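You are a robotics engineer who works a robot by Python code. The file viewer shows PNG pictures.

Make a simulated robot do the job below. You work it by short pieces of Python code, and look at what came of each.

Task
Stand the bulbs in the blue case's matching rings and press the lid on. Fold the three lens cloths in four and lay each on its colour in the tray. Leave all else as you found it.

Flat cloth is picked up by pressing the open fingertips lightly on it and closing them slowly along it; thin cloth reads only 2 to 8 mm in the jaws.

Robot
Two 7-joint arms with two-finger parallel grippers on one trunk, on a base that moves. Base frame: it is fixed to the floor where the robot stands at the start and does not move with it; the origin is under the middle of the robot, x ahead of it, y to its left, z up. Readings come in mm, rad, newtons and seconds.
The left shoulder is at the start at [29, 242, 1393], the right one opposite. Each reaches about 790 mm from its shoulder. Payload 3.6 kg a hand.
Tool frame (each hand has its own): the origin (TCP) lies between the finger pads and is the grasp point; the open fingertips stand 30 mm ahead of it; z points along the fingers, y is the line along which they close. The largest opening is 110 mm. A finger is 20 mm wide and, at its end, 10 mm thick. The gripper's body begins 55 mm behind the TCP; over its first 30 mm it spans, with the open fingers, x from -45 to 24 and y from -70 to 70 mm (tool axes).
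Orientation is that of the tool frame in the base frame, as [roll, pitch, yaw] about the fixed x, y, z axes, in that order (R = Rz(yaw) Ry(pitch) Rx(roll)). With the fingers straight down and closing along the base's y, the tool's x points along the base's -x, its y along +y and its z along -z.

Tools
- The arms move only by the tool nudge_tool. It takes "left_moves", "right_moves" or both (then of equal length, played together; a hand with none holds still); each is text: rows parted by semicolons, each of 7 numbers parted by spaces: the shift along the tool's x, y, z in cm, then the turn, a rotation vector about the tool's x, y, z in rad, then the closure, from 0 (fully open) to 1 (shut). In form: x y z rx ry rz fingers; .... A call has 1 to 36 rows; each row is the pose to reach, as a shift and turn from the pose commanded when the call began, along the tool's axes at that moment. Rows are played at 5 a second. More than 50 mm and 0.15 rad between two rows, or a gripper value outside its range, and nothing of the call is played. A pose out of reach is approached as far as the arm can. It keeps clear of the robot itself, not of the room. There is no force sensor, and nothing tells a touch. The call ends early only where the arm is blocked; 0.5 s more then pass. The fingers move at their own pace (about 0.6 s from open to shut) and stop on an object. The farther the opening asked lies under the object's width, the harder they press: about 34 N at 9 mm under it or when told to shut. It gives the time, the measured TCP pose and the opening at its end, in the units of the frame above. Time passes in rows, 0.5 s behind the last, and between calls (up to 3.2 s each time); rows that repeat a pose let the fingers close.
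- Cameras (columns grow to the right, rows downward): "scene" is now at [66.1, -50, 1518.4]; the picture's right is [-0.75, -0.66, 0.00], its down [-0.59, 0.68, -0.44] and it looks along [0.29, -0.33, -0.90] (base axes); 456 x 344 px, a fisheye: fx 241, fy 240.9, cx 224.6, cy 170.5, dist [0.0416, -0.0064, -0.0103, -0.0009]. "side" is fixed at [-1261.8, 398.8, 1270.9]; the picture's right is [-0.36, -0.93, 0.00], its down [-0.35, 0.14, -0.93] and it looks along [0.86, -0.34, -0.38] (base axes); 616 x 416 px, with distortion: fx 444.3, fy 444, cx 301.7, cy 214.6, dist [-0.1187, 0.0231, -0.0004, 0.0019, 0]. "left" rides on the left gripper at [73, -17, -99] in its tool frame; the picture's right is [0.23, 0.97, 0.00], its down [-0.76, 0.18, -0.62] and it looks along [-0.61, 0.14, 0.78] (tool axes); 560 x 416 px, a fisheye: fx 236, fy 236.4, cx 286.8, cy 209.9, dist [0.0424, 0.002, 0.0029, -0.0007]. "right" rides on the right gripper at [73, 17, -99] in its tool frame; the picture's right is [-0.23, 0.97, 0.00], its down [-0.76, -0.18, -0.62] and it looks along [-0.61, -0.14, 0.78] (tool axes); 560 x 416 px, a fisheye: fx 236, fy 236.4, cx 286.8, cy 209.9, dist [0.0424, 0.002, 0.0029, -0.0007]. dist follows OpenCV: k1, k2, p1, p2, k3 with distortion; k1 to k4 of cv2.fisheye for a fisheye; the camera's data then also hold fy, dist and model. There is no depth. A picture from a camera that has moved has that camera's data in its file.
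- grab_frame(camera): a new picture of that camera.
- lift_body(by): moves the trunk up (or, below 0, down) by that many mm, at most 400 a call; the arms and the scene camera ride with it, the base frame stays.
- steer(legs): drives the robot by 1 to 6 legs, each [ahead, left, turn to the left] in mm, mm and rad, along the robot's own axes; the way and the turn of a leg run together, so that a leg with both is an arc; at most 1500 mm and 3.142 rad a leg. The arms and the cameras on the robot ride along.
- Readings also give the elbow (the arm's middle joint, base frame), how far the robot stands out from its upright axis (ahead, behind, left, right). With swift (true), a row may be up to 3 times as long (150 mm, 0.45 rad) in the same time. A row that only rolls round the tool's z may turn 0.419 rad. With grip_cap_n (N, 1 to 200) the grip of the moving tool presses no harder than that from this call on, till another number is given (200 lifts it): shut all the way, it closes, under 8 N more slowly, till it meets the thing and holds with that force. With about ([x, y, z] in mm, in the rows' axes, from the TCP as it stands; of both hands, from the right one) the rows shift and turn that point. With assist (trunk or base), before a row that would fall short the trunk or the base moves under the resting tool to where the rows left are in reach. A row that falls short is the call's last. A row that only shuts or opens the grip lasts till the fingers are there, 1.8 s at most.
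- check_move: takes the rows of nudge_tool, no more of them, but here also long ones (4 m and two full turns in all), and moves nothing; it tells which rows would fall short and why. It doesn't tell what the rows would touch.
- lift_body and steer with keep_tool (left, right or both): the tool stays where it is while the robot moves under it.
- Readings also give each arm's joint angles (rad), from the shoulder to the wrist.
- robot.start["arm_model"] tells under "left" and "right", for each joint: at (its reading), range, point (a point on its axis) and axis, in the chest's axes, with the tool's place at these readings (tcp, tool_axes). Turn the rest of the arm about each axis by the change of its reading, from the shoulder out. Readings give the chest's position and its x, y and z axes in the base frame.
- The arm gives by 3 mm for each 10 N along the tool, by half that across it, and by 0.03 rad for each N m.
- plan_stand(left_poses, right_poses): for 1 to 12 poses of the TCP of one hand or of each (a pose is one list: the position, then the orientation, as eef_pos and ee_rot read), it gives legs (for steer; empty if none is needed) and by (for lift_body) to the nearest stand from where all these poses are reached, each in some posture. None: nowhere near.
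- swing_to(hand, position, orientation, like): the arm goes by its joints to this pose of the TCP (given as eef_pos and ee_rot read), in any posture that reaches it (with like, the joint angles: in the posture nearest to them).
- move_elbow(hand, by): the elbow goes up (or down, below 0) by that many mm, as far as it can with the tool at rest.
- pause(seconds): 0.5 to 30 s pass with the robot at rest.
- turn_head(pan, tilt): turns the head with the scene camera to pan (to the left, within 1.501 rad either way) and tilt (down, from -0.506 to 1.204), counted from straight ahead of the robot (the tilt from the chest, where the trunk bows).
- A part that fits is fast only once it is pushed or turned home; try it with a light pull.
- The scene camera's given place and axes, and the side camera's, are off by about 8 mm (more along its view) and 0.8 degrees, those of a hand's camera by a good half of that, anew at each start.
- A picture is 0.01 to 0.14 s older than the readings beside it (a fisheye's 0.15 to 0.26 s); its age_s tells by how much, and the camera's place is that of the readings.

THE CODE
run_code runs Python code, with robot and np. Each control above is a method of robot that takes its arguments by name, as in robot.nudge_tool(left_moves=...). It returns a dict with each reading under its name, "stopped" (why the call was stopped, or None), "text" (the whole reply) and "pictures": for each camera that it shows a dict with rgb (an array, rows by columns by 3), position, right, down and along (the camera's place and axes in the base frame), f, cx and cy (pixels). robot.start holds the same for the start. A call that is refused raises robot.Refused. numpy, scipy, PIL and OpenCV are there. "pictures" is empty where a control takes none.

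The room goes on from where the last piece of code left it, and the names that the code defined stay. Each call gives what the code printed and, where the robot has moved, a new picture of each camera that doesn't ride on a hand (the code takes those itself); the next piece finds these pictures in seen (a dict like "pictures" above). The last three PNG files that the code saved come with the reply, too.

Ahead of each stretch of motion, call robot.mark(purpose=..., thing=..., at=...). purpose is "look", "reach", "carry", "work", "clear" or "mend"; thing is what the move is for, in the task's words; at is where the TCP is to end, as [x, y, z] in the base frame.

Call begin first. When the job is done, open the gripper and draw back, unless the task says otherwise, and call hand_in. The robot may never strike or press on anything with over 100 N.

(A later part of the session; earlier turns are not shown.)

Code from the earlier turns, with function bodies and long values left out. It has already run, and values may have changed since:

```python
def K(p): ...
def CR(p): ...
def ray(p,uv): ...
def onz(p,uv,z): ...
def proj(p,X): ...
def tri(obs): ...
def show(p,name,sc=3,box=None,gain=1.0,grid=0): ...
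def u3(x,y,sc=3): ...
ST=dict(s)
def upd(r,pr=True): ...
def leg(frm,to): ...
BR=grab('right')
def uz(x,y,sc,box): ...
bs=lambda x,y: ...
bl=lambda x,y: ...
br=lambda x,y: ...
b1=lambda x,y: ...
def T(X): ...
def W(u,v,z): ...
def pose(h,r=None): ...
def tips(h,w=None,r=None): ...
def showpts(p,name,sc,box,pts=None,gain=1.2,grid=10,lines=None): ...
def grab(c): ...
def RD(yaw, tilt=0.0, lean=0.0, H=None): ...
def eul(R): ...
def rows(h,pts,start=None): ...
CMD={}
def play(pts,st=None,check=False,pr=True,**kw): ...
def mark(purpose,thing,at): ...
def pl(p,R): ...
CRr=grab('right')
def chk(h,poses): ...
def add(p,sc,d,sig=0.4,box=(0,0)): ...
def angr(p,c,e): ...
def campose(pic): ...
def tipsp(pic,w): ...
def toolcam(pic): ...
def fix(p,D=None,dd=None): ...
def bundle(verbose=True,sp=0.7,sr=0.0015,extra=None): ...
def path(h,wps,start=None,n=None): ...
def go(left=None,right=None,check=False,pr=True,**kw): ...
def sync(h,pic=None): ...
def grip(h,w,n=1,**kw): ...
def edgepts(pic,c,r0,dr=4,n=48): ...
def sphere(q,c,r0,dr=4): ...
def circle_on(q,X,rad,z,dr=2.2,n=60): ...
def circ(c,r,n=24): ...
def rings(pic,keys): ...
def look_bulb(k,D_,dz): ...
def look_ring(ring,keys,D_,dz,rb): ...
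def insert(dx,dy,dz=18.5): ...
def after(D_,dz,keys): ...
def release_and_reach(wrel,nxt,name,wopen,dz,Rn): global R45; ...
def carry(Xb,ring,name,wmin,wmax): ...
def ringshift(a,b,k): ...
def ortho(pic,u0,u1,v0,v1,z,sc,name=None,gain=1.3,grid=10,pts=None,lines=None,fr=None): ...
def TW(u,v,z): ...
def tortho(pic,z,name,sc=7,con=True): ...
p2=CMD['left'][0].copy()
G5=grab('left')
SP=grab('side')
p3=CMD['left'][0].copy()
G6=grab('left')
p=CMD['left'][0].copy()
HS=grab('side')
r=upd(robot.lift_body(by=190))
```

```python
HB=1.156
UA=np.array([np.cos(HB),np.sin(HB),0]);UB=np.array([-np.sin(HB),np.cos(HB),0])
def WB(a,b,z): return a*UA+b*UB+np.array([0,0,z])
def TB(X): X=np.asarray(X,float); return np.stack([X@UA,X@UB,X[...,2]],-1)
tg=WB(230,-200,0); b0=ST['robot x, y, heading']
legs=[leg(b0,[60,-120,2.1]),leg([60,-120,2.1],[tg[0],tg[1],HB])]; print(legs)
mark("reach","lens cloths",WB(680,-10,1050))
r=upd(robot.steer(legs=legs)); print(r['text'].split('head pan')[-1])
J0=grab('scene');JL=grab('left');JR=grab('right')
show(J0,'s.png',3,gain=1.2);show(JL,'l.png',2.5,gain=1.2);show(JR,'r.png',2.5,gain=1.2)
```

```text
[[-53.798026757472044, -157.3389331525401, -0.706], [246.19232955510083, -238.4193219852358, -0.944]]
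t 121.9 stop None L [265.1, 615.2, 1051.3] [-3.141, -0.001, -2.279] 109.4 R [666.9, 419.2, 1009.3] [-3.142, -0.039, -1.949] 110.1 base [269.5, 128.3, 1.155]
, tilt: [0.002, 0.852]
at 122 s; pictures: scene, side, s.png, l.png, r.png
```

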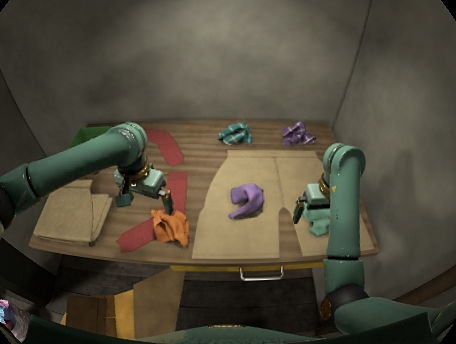

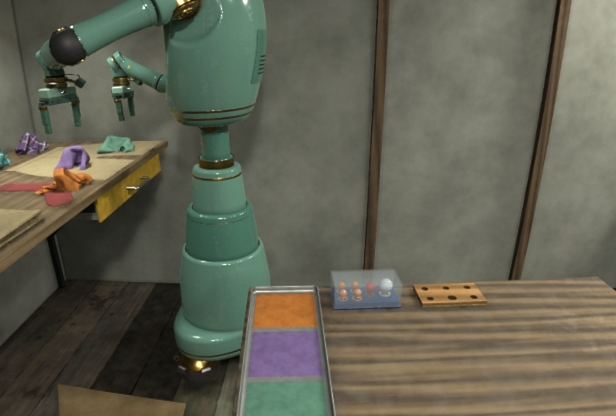

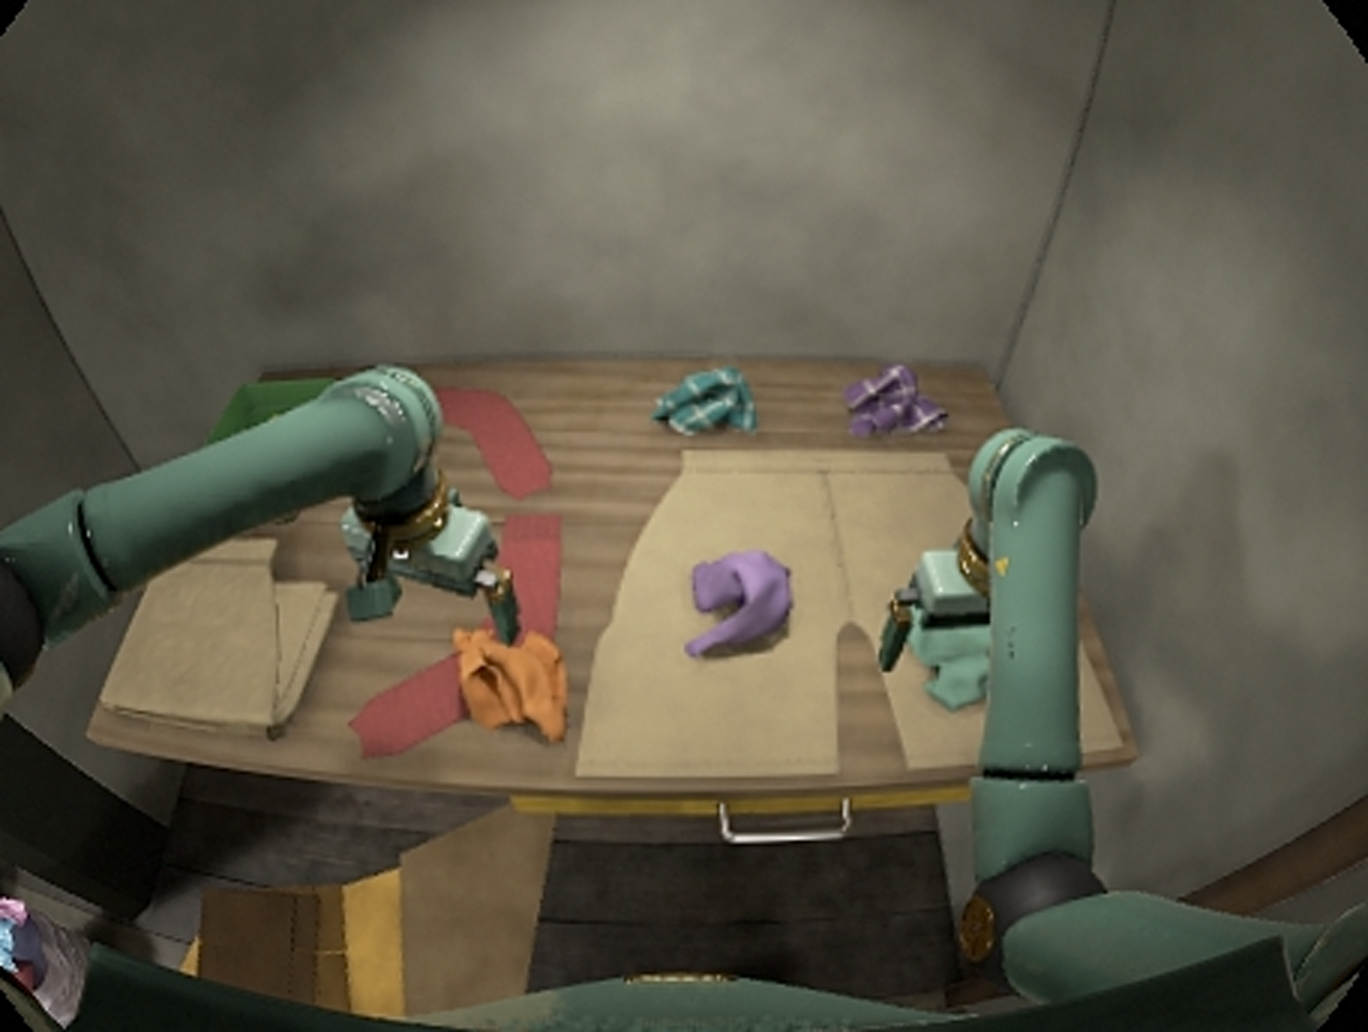

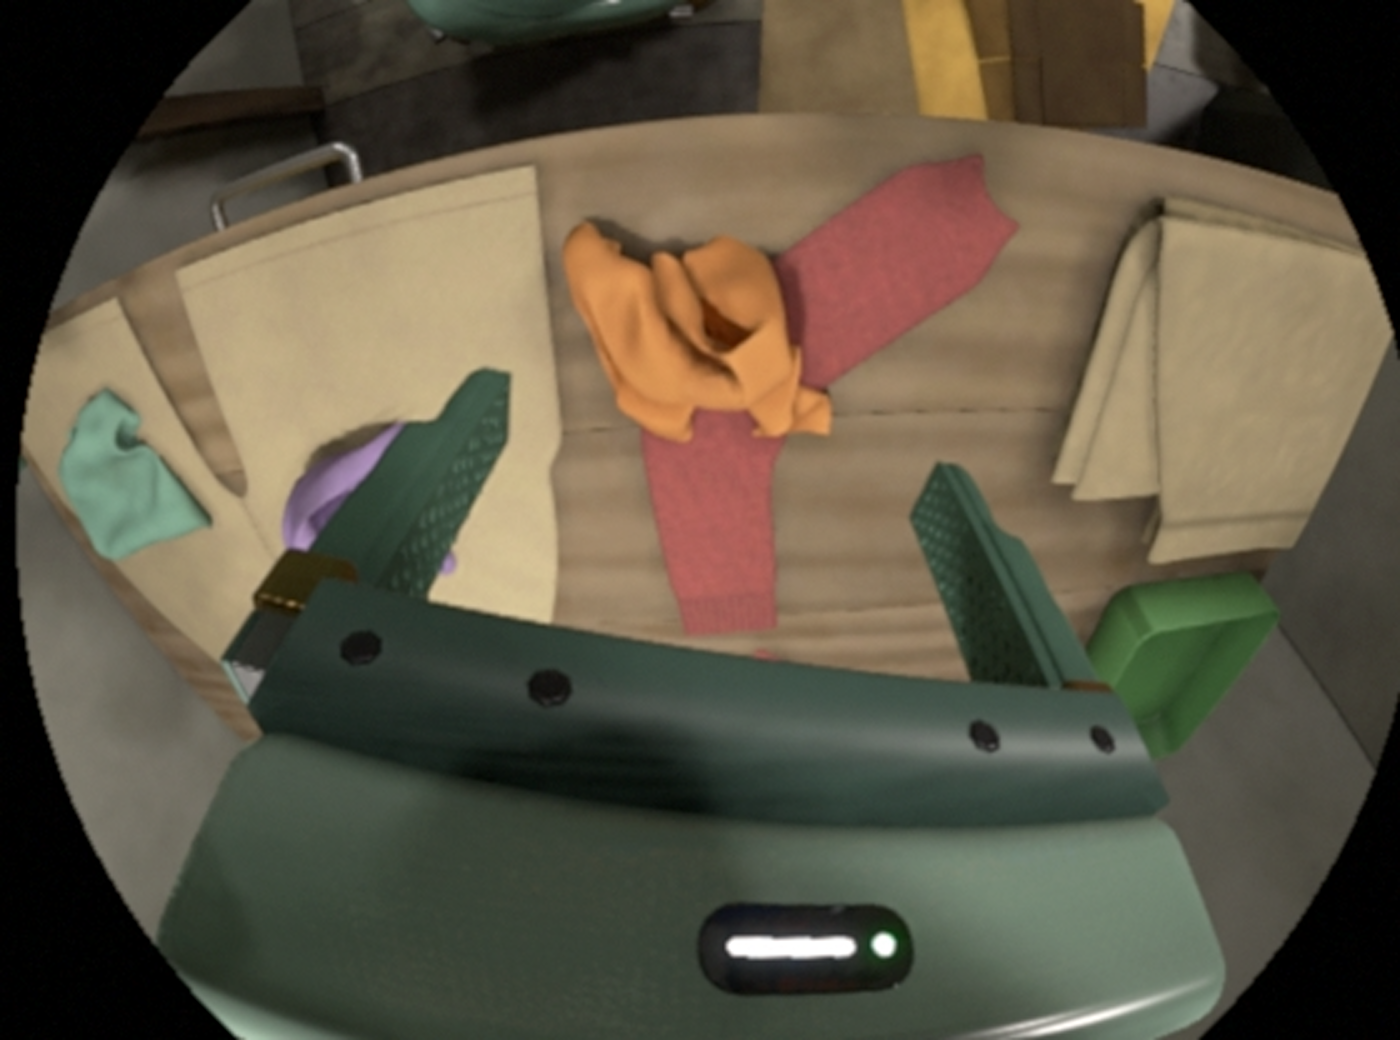

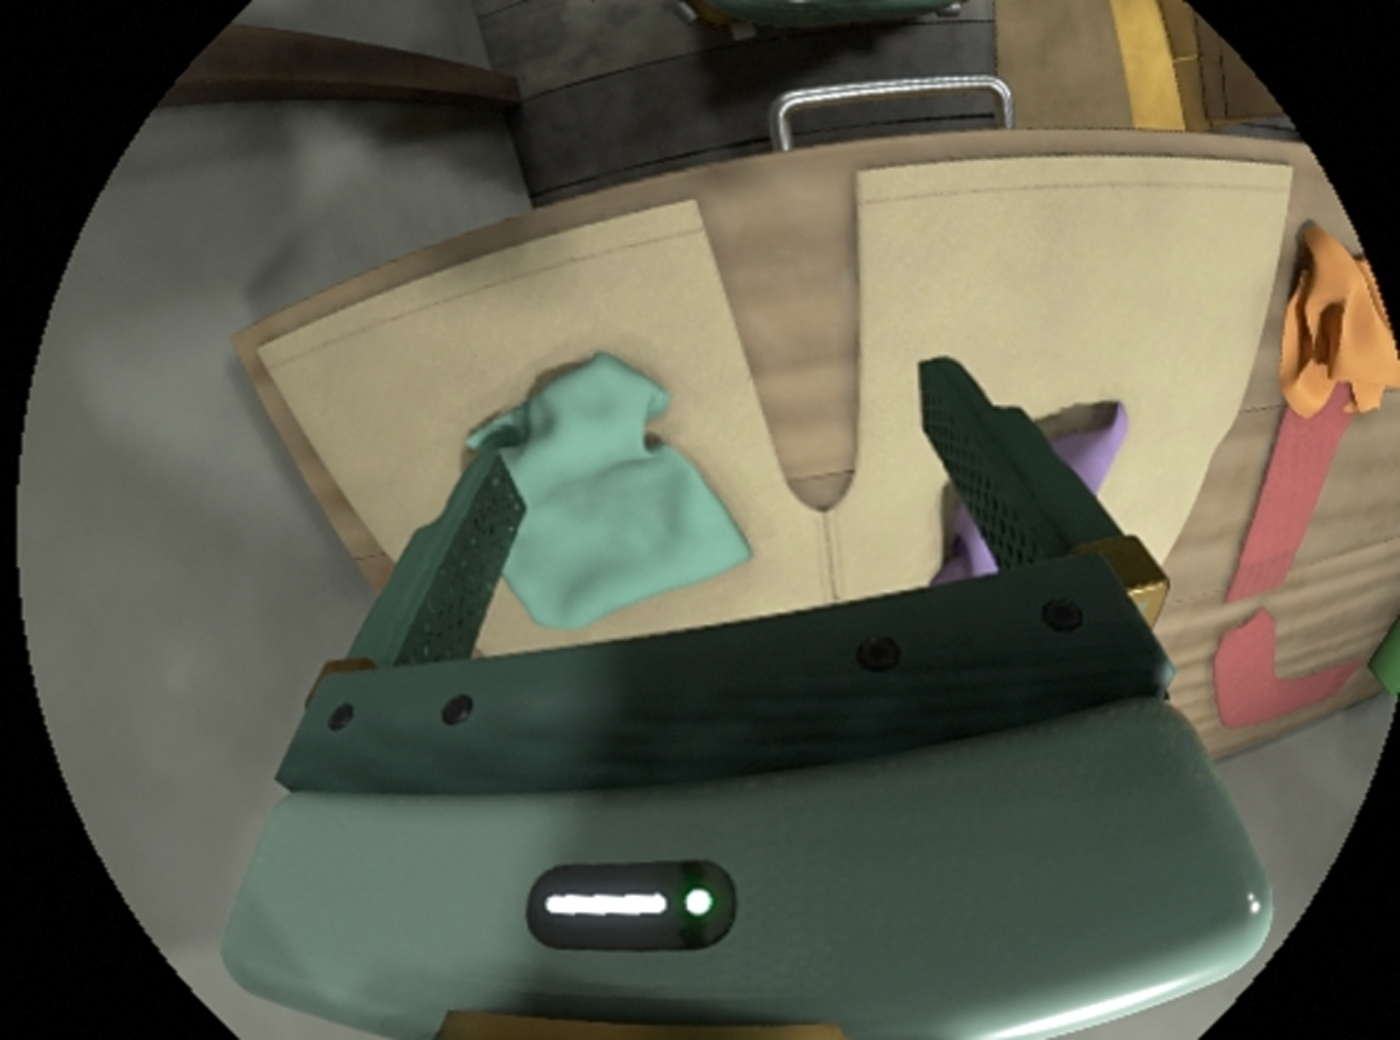

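```python
jl=lambda x,y:(fix(JL),u3(x,y,2.5)); jr=lambda x,y:(fix(JR),u3(x,y,2.5)); j0=lambda x,y:(fix(J0),u3(x,y,3))
for o in ([jl(533,167),jr(1292,168),j0(577,775)],[jl(178,272),jr(858,173),j0(837,772)],[jl(118,298),jr(695,201),j0(908,767)],[jl(243,497),jr(824,511),j0(851,623)],[jl(211,524),jr(751,557)],[jl(685,633),jr(1226,603),j0(561,516)],[jr(1120,404),j0(688,650)],[jl(583,223),jr(1312,224),j0(558,740)]):
    X,e=tri(o); print(TB(X),np.round(e,1))
show(JL,'l.png',10,box=(215,75,345,190),gain=1.0,grid=10); show(JR,'r.png',9,box=(175,130,315,260),gain=1.0,grid=10)
show(J0,'s.png',10,box=(140,175,280,260),gain=1.2,grid=10)
```

```text
[606.259 -92.378 820.263] [1.6 1.  2.1]
[ 607.936 -365.534  819.91 ] [0.7 0.7 1.1]
[ 608.462 -443.363  820.487] [0.5 1.2 1.5]
[ 795.857 -404.58   820.398] [1.6 1.5 2.7]
[ 814.792 -451.589  830.824] [0.3 0.3]
[960.512 -44.014 824.169] [1.7 1.4 2.2]
[ 753.661 -211.187  823.837] [3.4 3.4]
[641.058 -69.658 823.733] [2.6 1.9 3.8]
at 122 s; pictures: l.png, r.png, s.png
```

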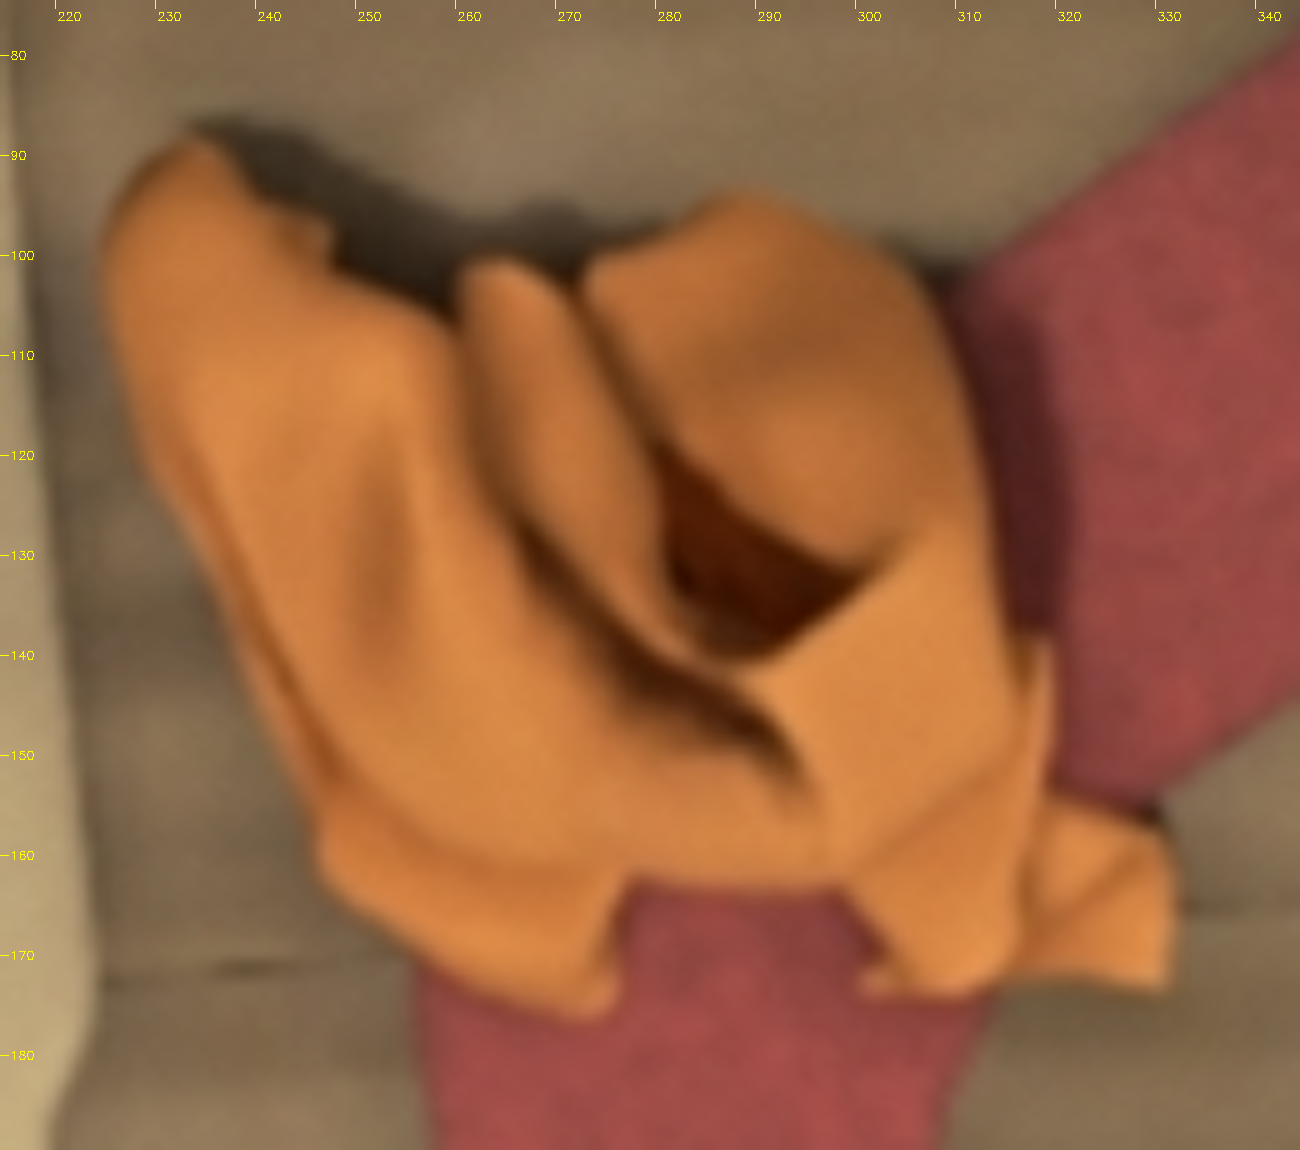

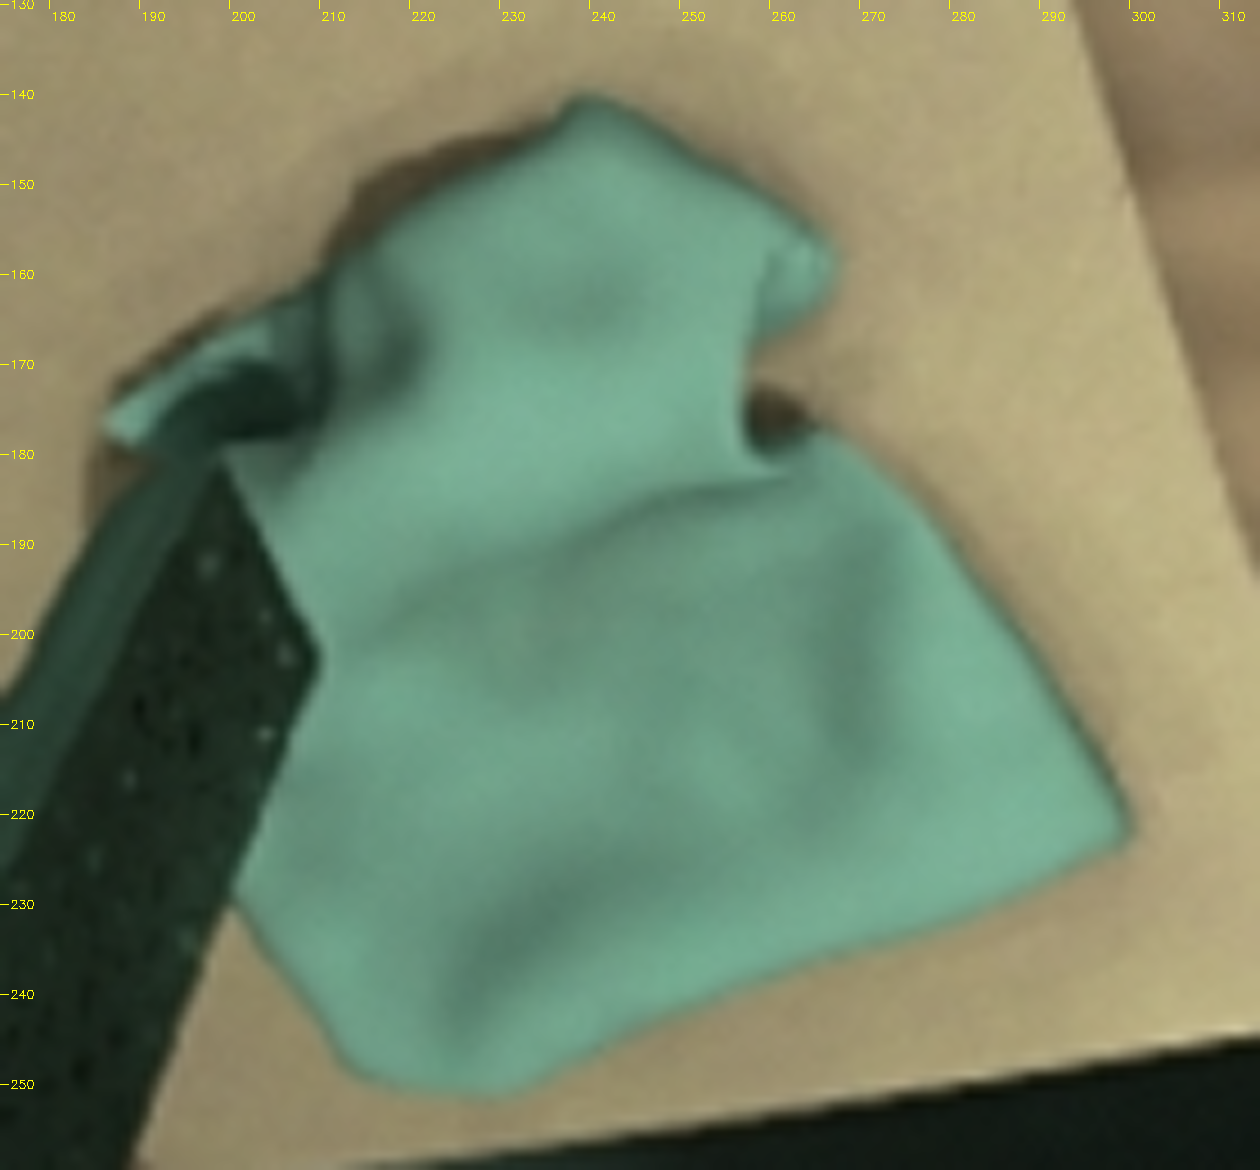

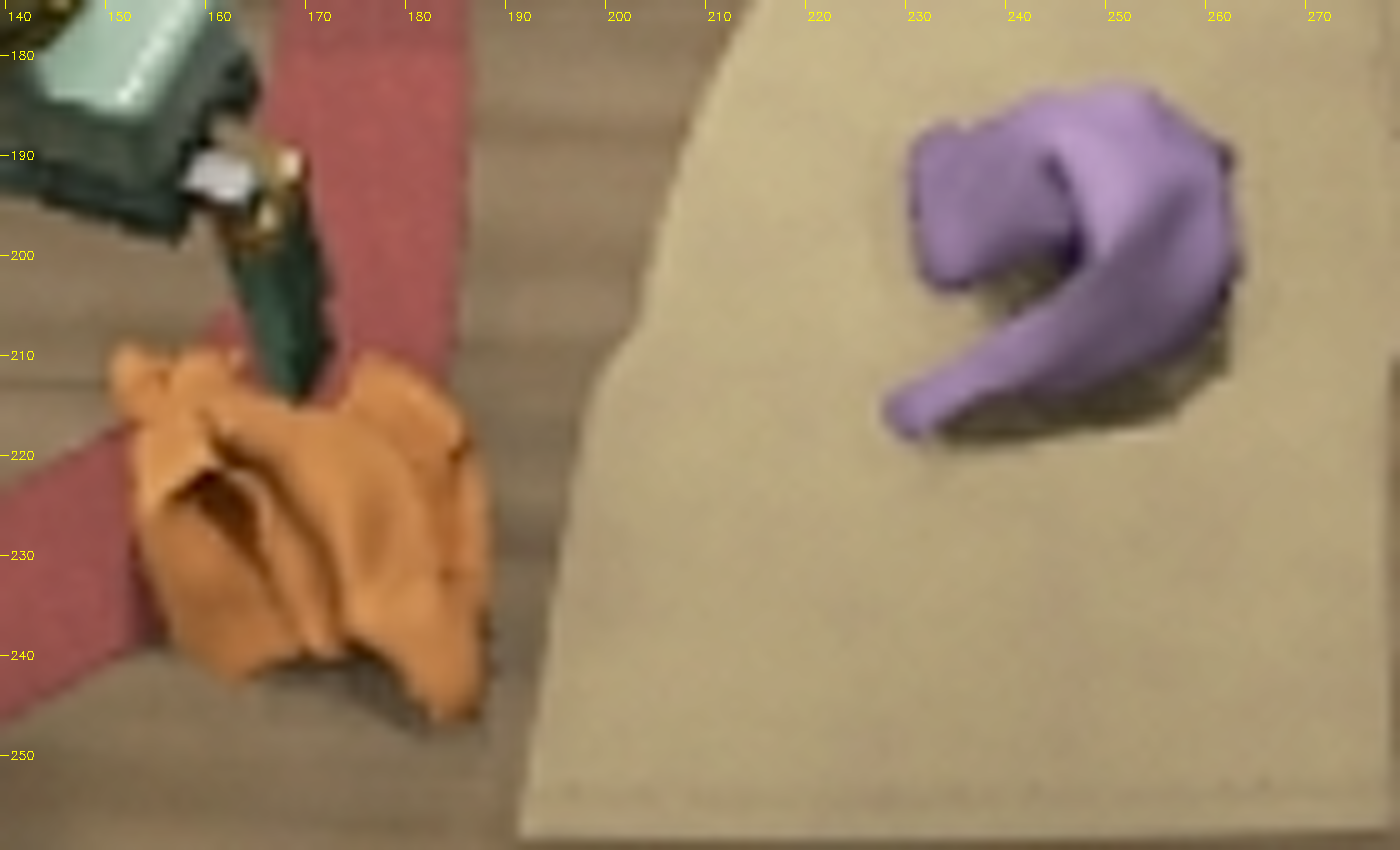

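```python
JS=grab('side')
show(JS,'sd.png',11,box=(25,130,145,205),gain=1.1,grid=10); show(JR,'r.png',12,box=(500,80,560,175),gain=1.0,grid=10)
for nm,o in [('or corner',[(JL,(331,173)),(J0,(152,209.3))]),('or fold tip',[(JL,(275,176)),(J0,(176,210))]),('or peak',[(JL,(289,142)),(J0,(162,221))]),('or near',[(JL,(288,93.5)),(J0,(163,242.5))]),('or mid',[(JL,(264,100.5)),(J0,(171,240))])]:
    X,e=tri([(fix(p),uv) for p,uv in o]); print(nm,TB(X),np.round(e,1))
```

```text
or corner [791.078  69.122 805.996] [1.3 1.3]
or fold tip [785.64  -23.496 815.374] [0.6 0.6]
or peak [704.374   3.261 876.712] [1.3 1.3]
or near [654.405   4.91  822.419] [1.2 1.2]
or mid [657.487 -25.484 839.619] [0.2 0.2]
at 122 s; pictures: sd.png, r.png
```

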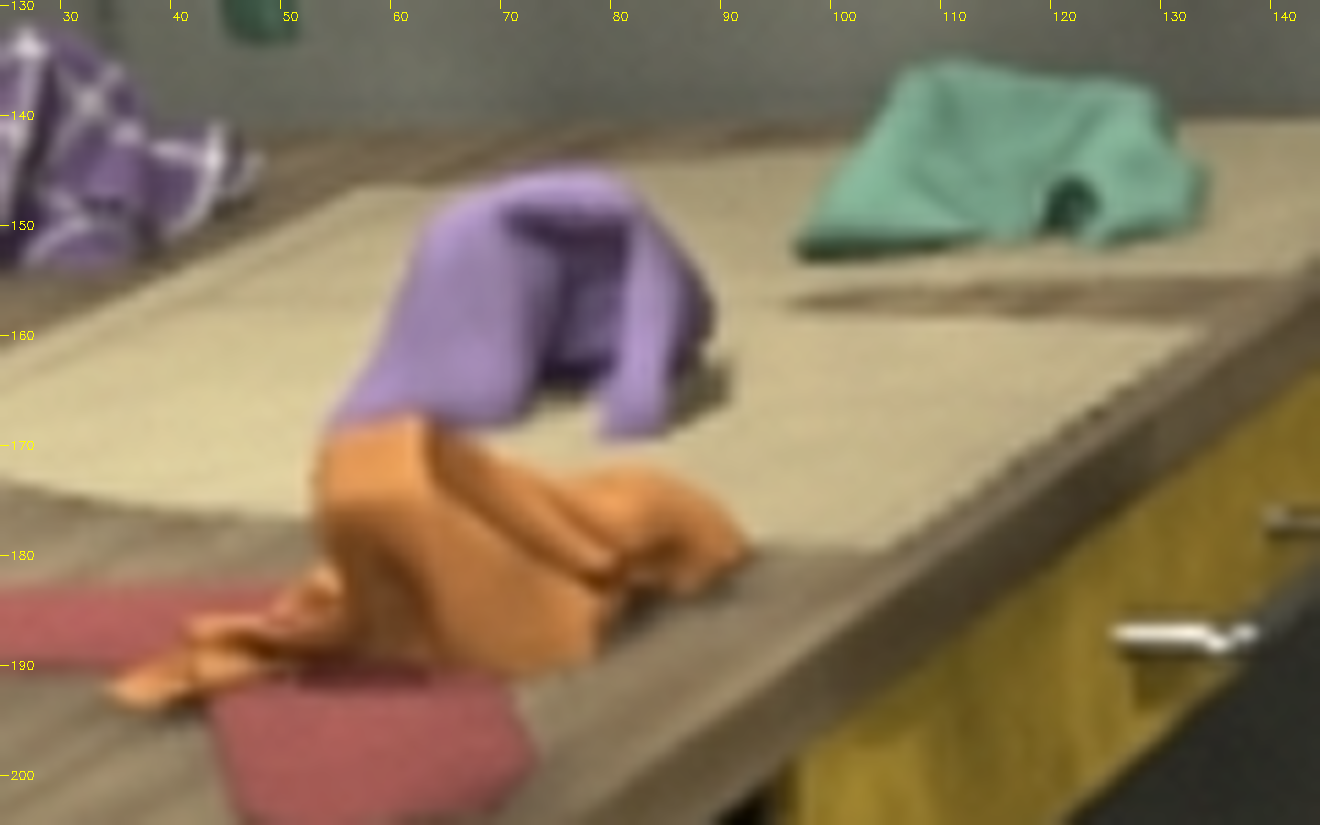

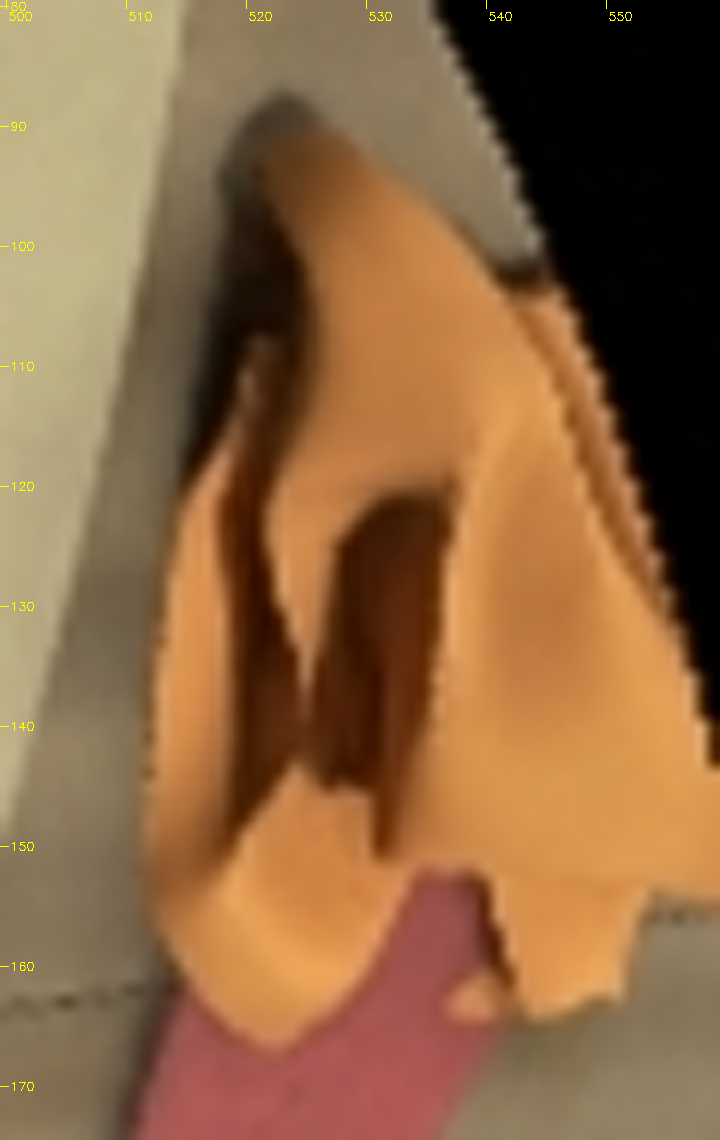

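```python
for nm,o in [('or corner',[(JL,(331,173)),(J0,(152,209.3)),(JS,(34.3,192))]),('gr tip',[(JR,(300,222)),(JS,(96.8,152)),(JL,(84,209.3))]),('gr near',[(JR,(240,140)),(JL,(42,156)),(J0,(316,236))]),('gr far',[(JR,(222,251)),(JL,(45,223))]),('pu tip',[(JR,(448,161.5)),(J0,(229,216.5)),(JS,(81,168.5))])]:
    X,e=tri([(fix(p),uv) for p,uv in o]); print(nm,TB(X),np.round(e,1))
RB=lambda yaw,tilt=0,lean=0:RD(yaw,tilt,lean,HB)
print(robot.plan_stand(left_poses=[pl(WB(780,60,850),RB(-0.8))],right_poses=[pl(WB(760,-520,870),RB(0))])['text'])
chk('left',[(WB(780,60,920),RB(-0.8)),(WB(780,60,850),RB(-0.8))])
chk('right',[(WB(720,-520,950),RB(0)),(WB(750,-520,870),RB(0))])
ortho(JL,620,830,-100,110,824,5,'a.png',fr=WB,grid=20); ortho(JR,620,900,-660,-420,830,4,'b.png',fr=WB,grid=20)
```

```text
or corner [778.767  63.611 828.687] [2.6 2.6 2.2]
gr tip [ 815.012 -451.62   830.426] [1.  0.9 0.7]
gr near [ 672.439 -503.956  826.304] [1.9 2.5 1.1]
gr far [ 815.434 -572.124  871.171] [1.1 1.1]
pu tip [ 755.689 -210.056  825.368] [5.6 1.1 5.5]
legs: []
by: -300.0
left hand would fall short: row 2 (row 2: the arm is stretched; short by 56.0 mm and 0.0 rad; the last pose is in reach with the trunk moved by -150.0 mm; with assist the robot looks for a place from which the rows are in reach)
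every row is in reach
at 122 s; pictures: scene, side, a.png, b.png
```

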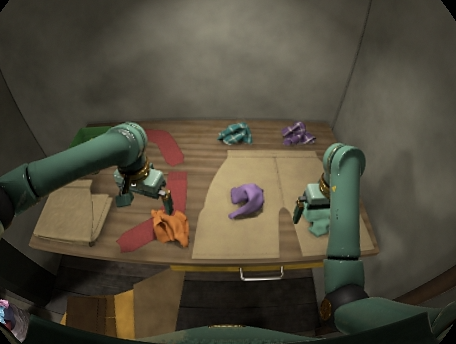

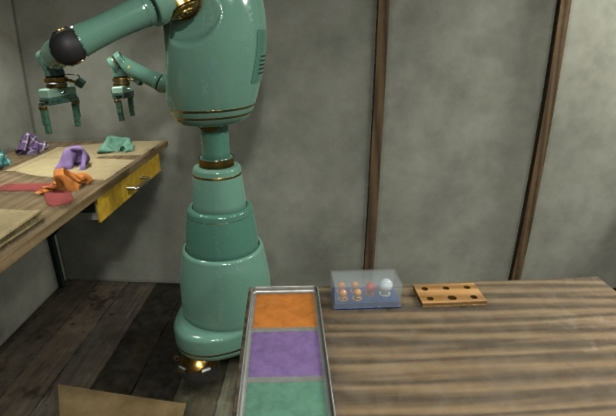

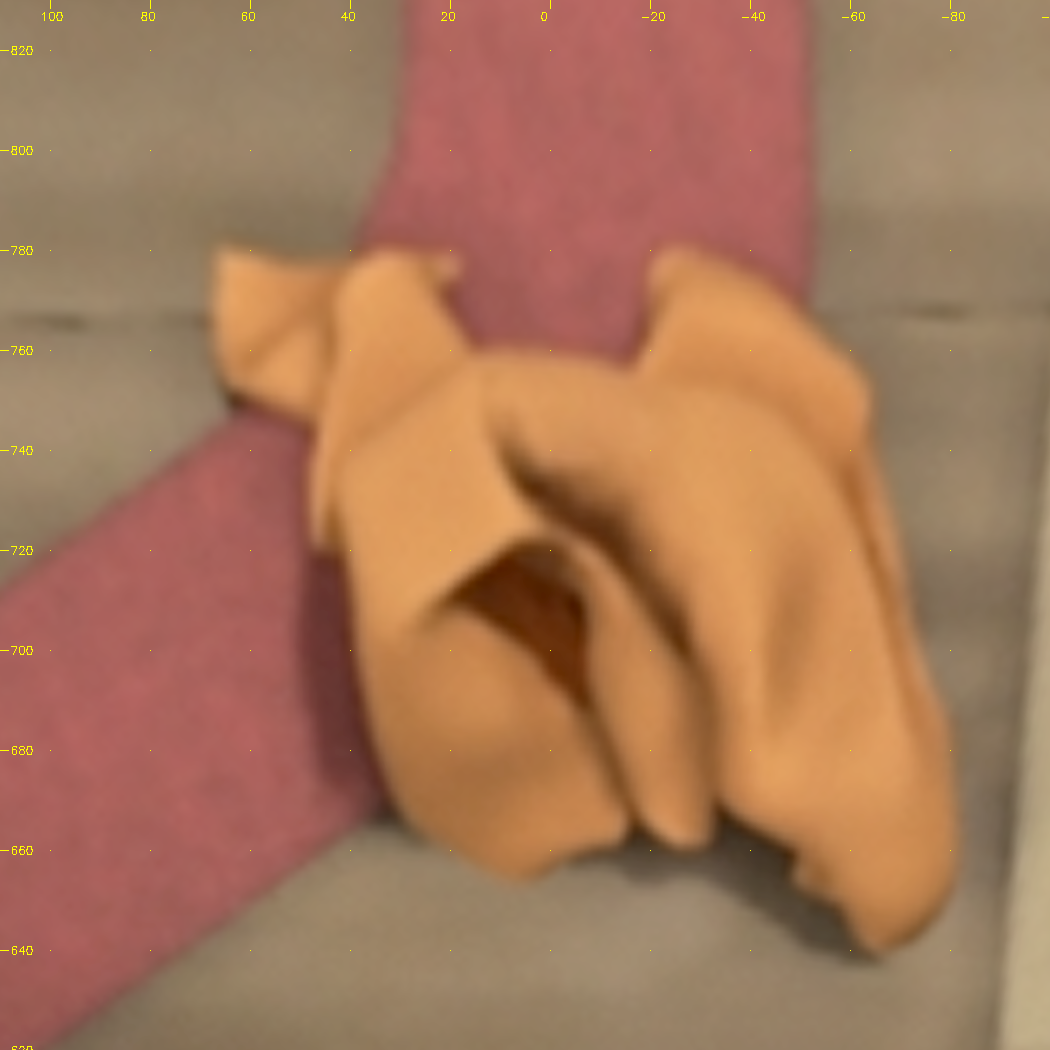

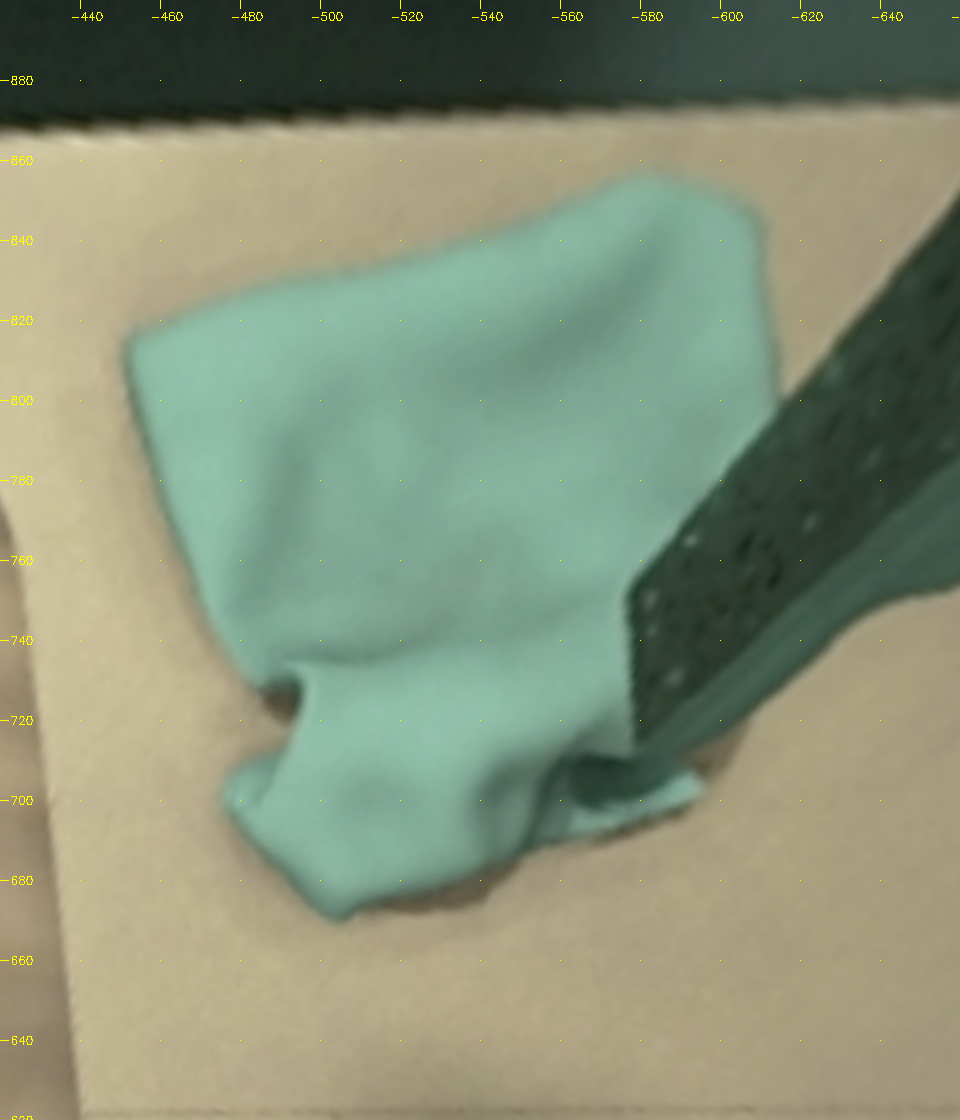

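```python
mark("reach","orange lens cloth",WB(764,56,852))
r=upd(robot.steer(legs=[[75,0,0]]))
K0=grab('scene');KL=grab('left');KR=grab('right')
sync('left',KL);sync('right',KR)
go(left=[dict(p=WB(762,55,935),R=RB(-1.45),w=50,v=30),dict(p=WB(764,56,895),v=14),dict(t=1)])
K1=grab('left'); show(K1,'l.png',4,box=(130,40,450,280),gain=1.1,grid=10)
ortho(K1,620,830,-100,110,828,5,'a.png',fr=WB,grid=20)
show(KR,'r.png',2.5,gain=1.1)
```

```text
t 123.5 stop None L [298.5, 685.6, 1050.7] [-3.141, 0.001, -2.281] 109.4 R [699.4, 489.7, 1009.9] [3.14, -0.037, -1.953] 110.1 base [301.0, 201.3, 1.157]
t 126.7 left at [ -11.342 -766.347  895.8  ] err [ 0.176 -0.384  0.8  ] roterr [ 0.091 -0.057 -0.195] w 50.2 stop None
at 127 s; pictures: scene, side, l.png, a.png, r.png
```

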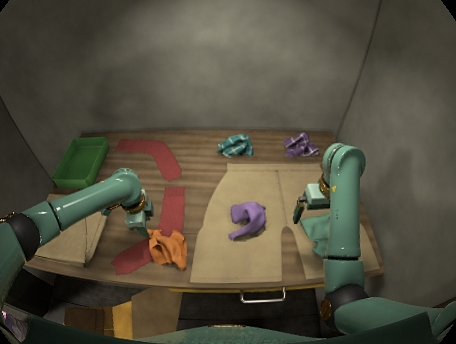

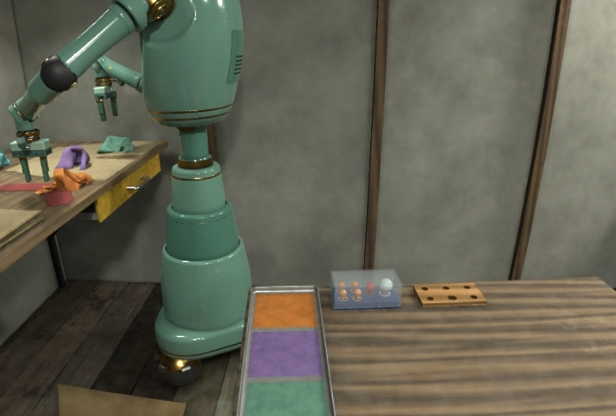

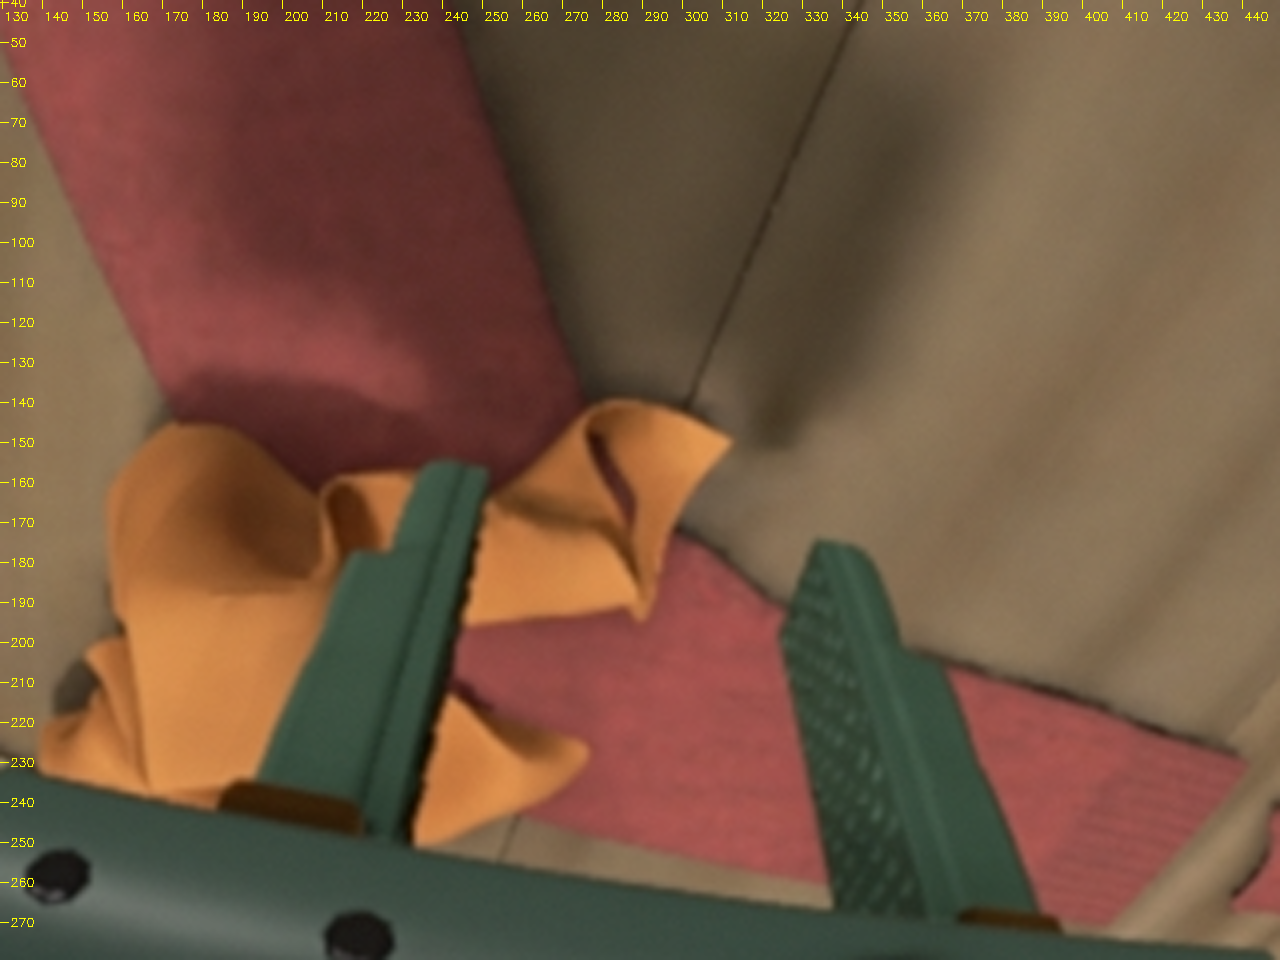

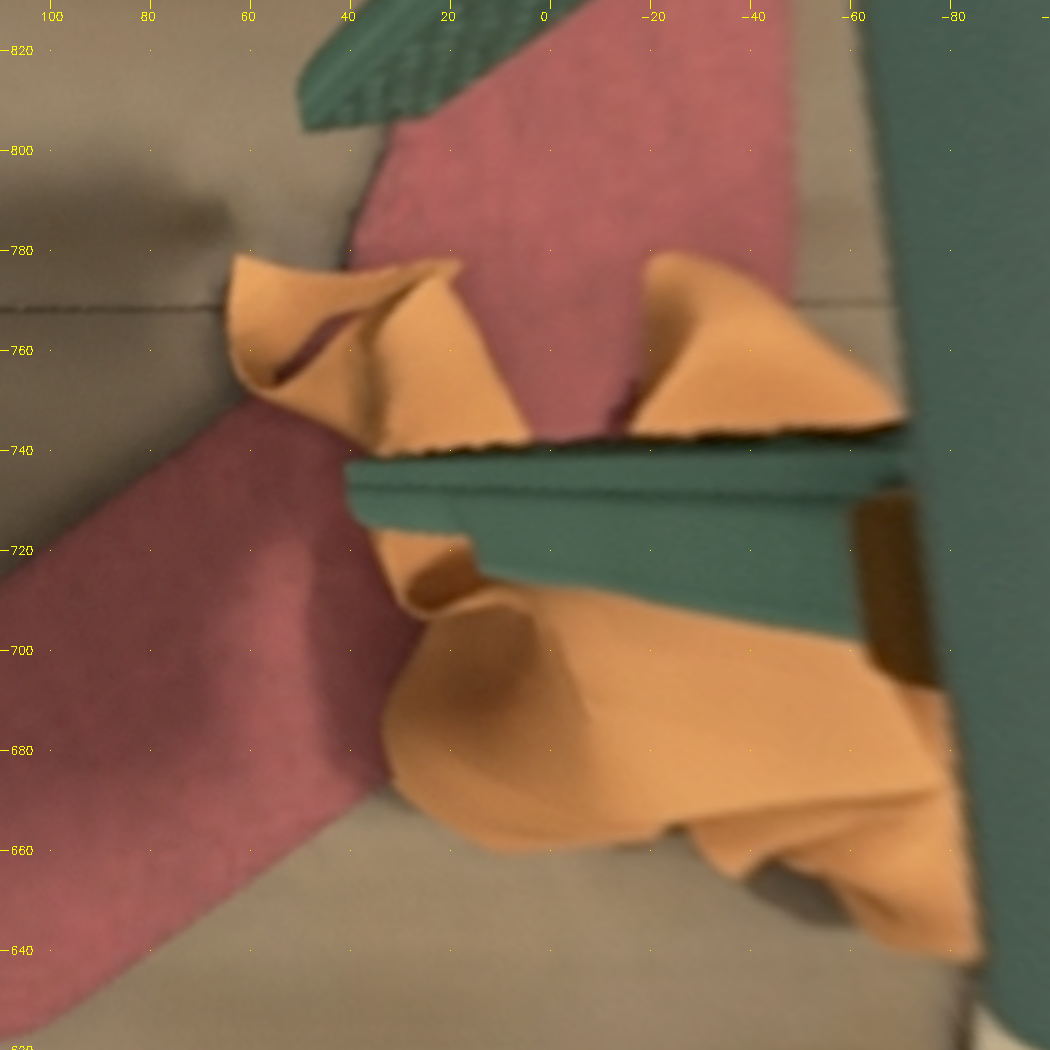

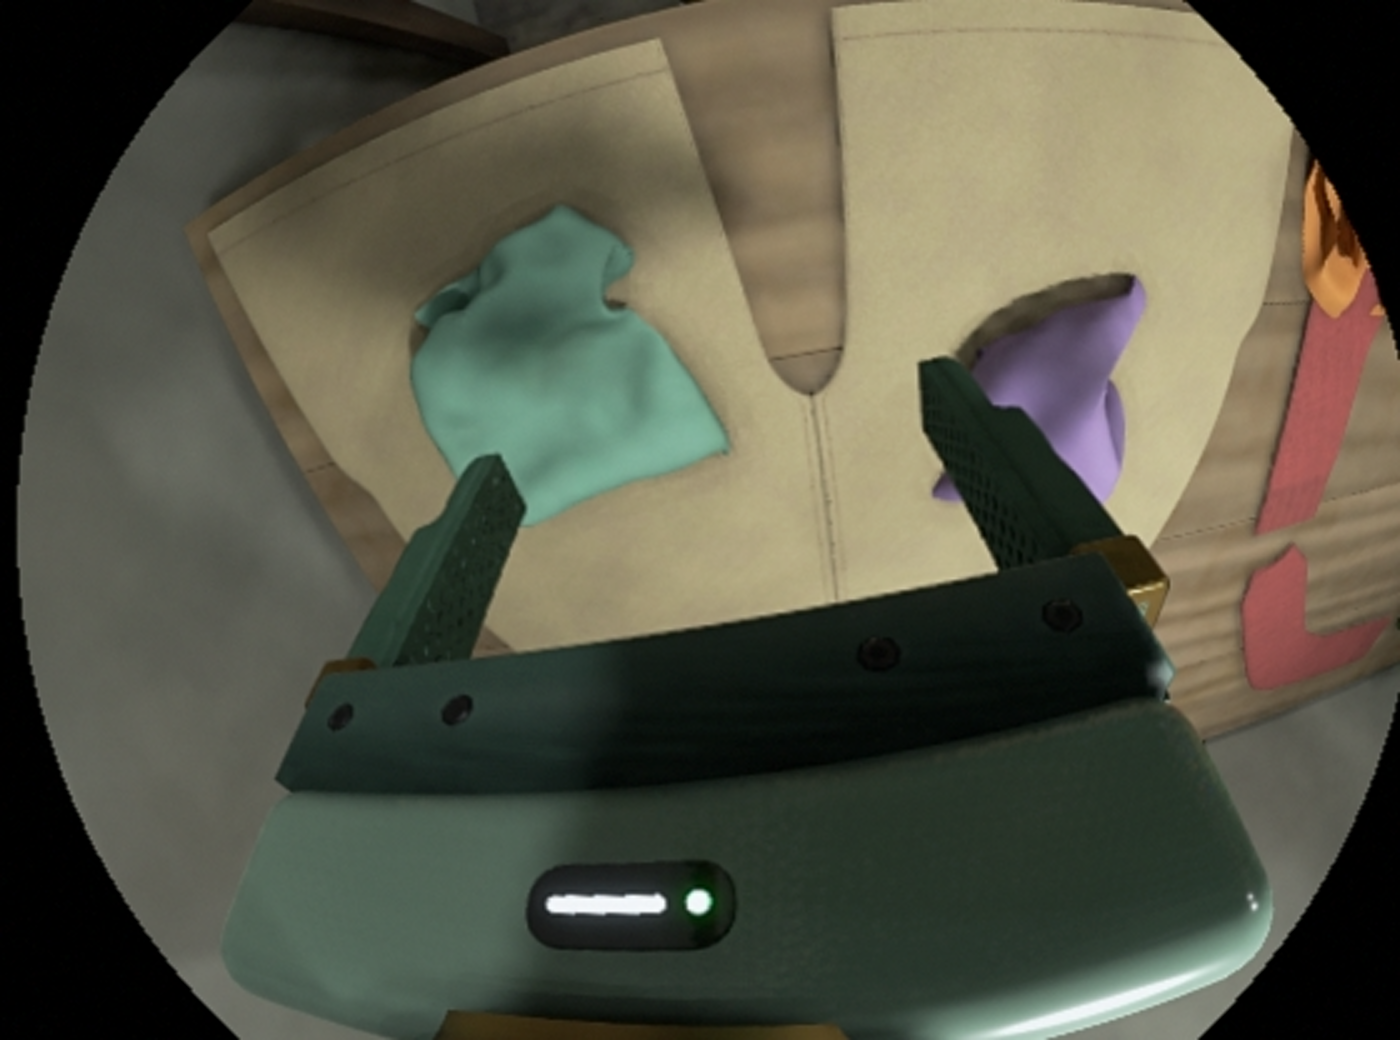

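```python
X,e=tri([(fix(K1),(312,149.5)),(fix(JL),(331,173))]); print(TB(X),e)
tg=WB(765,58,853)
mark("reach","orange lens cloth",tg)
go(left=[dict(p=tg,v=10),dict(t=.5)])
K2=grab('left'); show(K2,'a.png',5,box=(180,100,400,260),gain=1.1,grid=10)
grip('left',0,grip_cap_n=15)
K3=grab('left'); show(K3,'b.png',5,box=(180,100,400,260),gain=1.1,grid=10)
```

```text
[776.724  64.488 830.785] [1.1757473843928012, 1.1757473843929143]
t 128.3 left at [  -8.722 -765.354  854.   ] err [0.892 1.781 1.   ] roterr [ 0.091 -0.057 -0.195] w 50.2 stop None
t 130.9 left at [ -10.049 -765.487  854.4  ] err [-0.436  1.648  1.4  ] roterr [ 0.321  0.057 -0.138] w 2.0 stop None
at 131 s; pictures: scene, side, a.png, b.png
```

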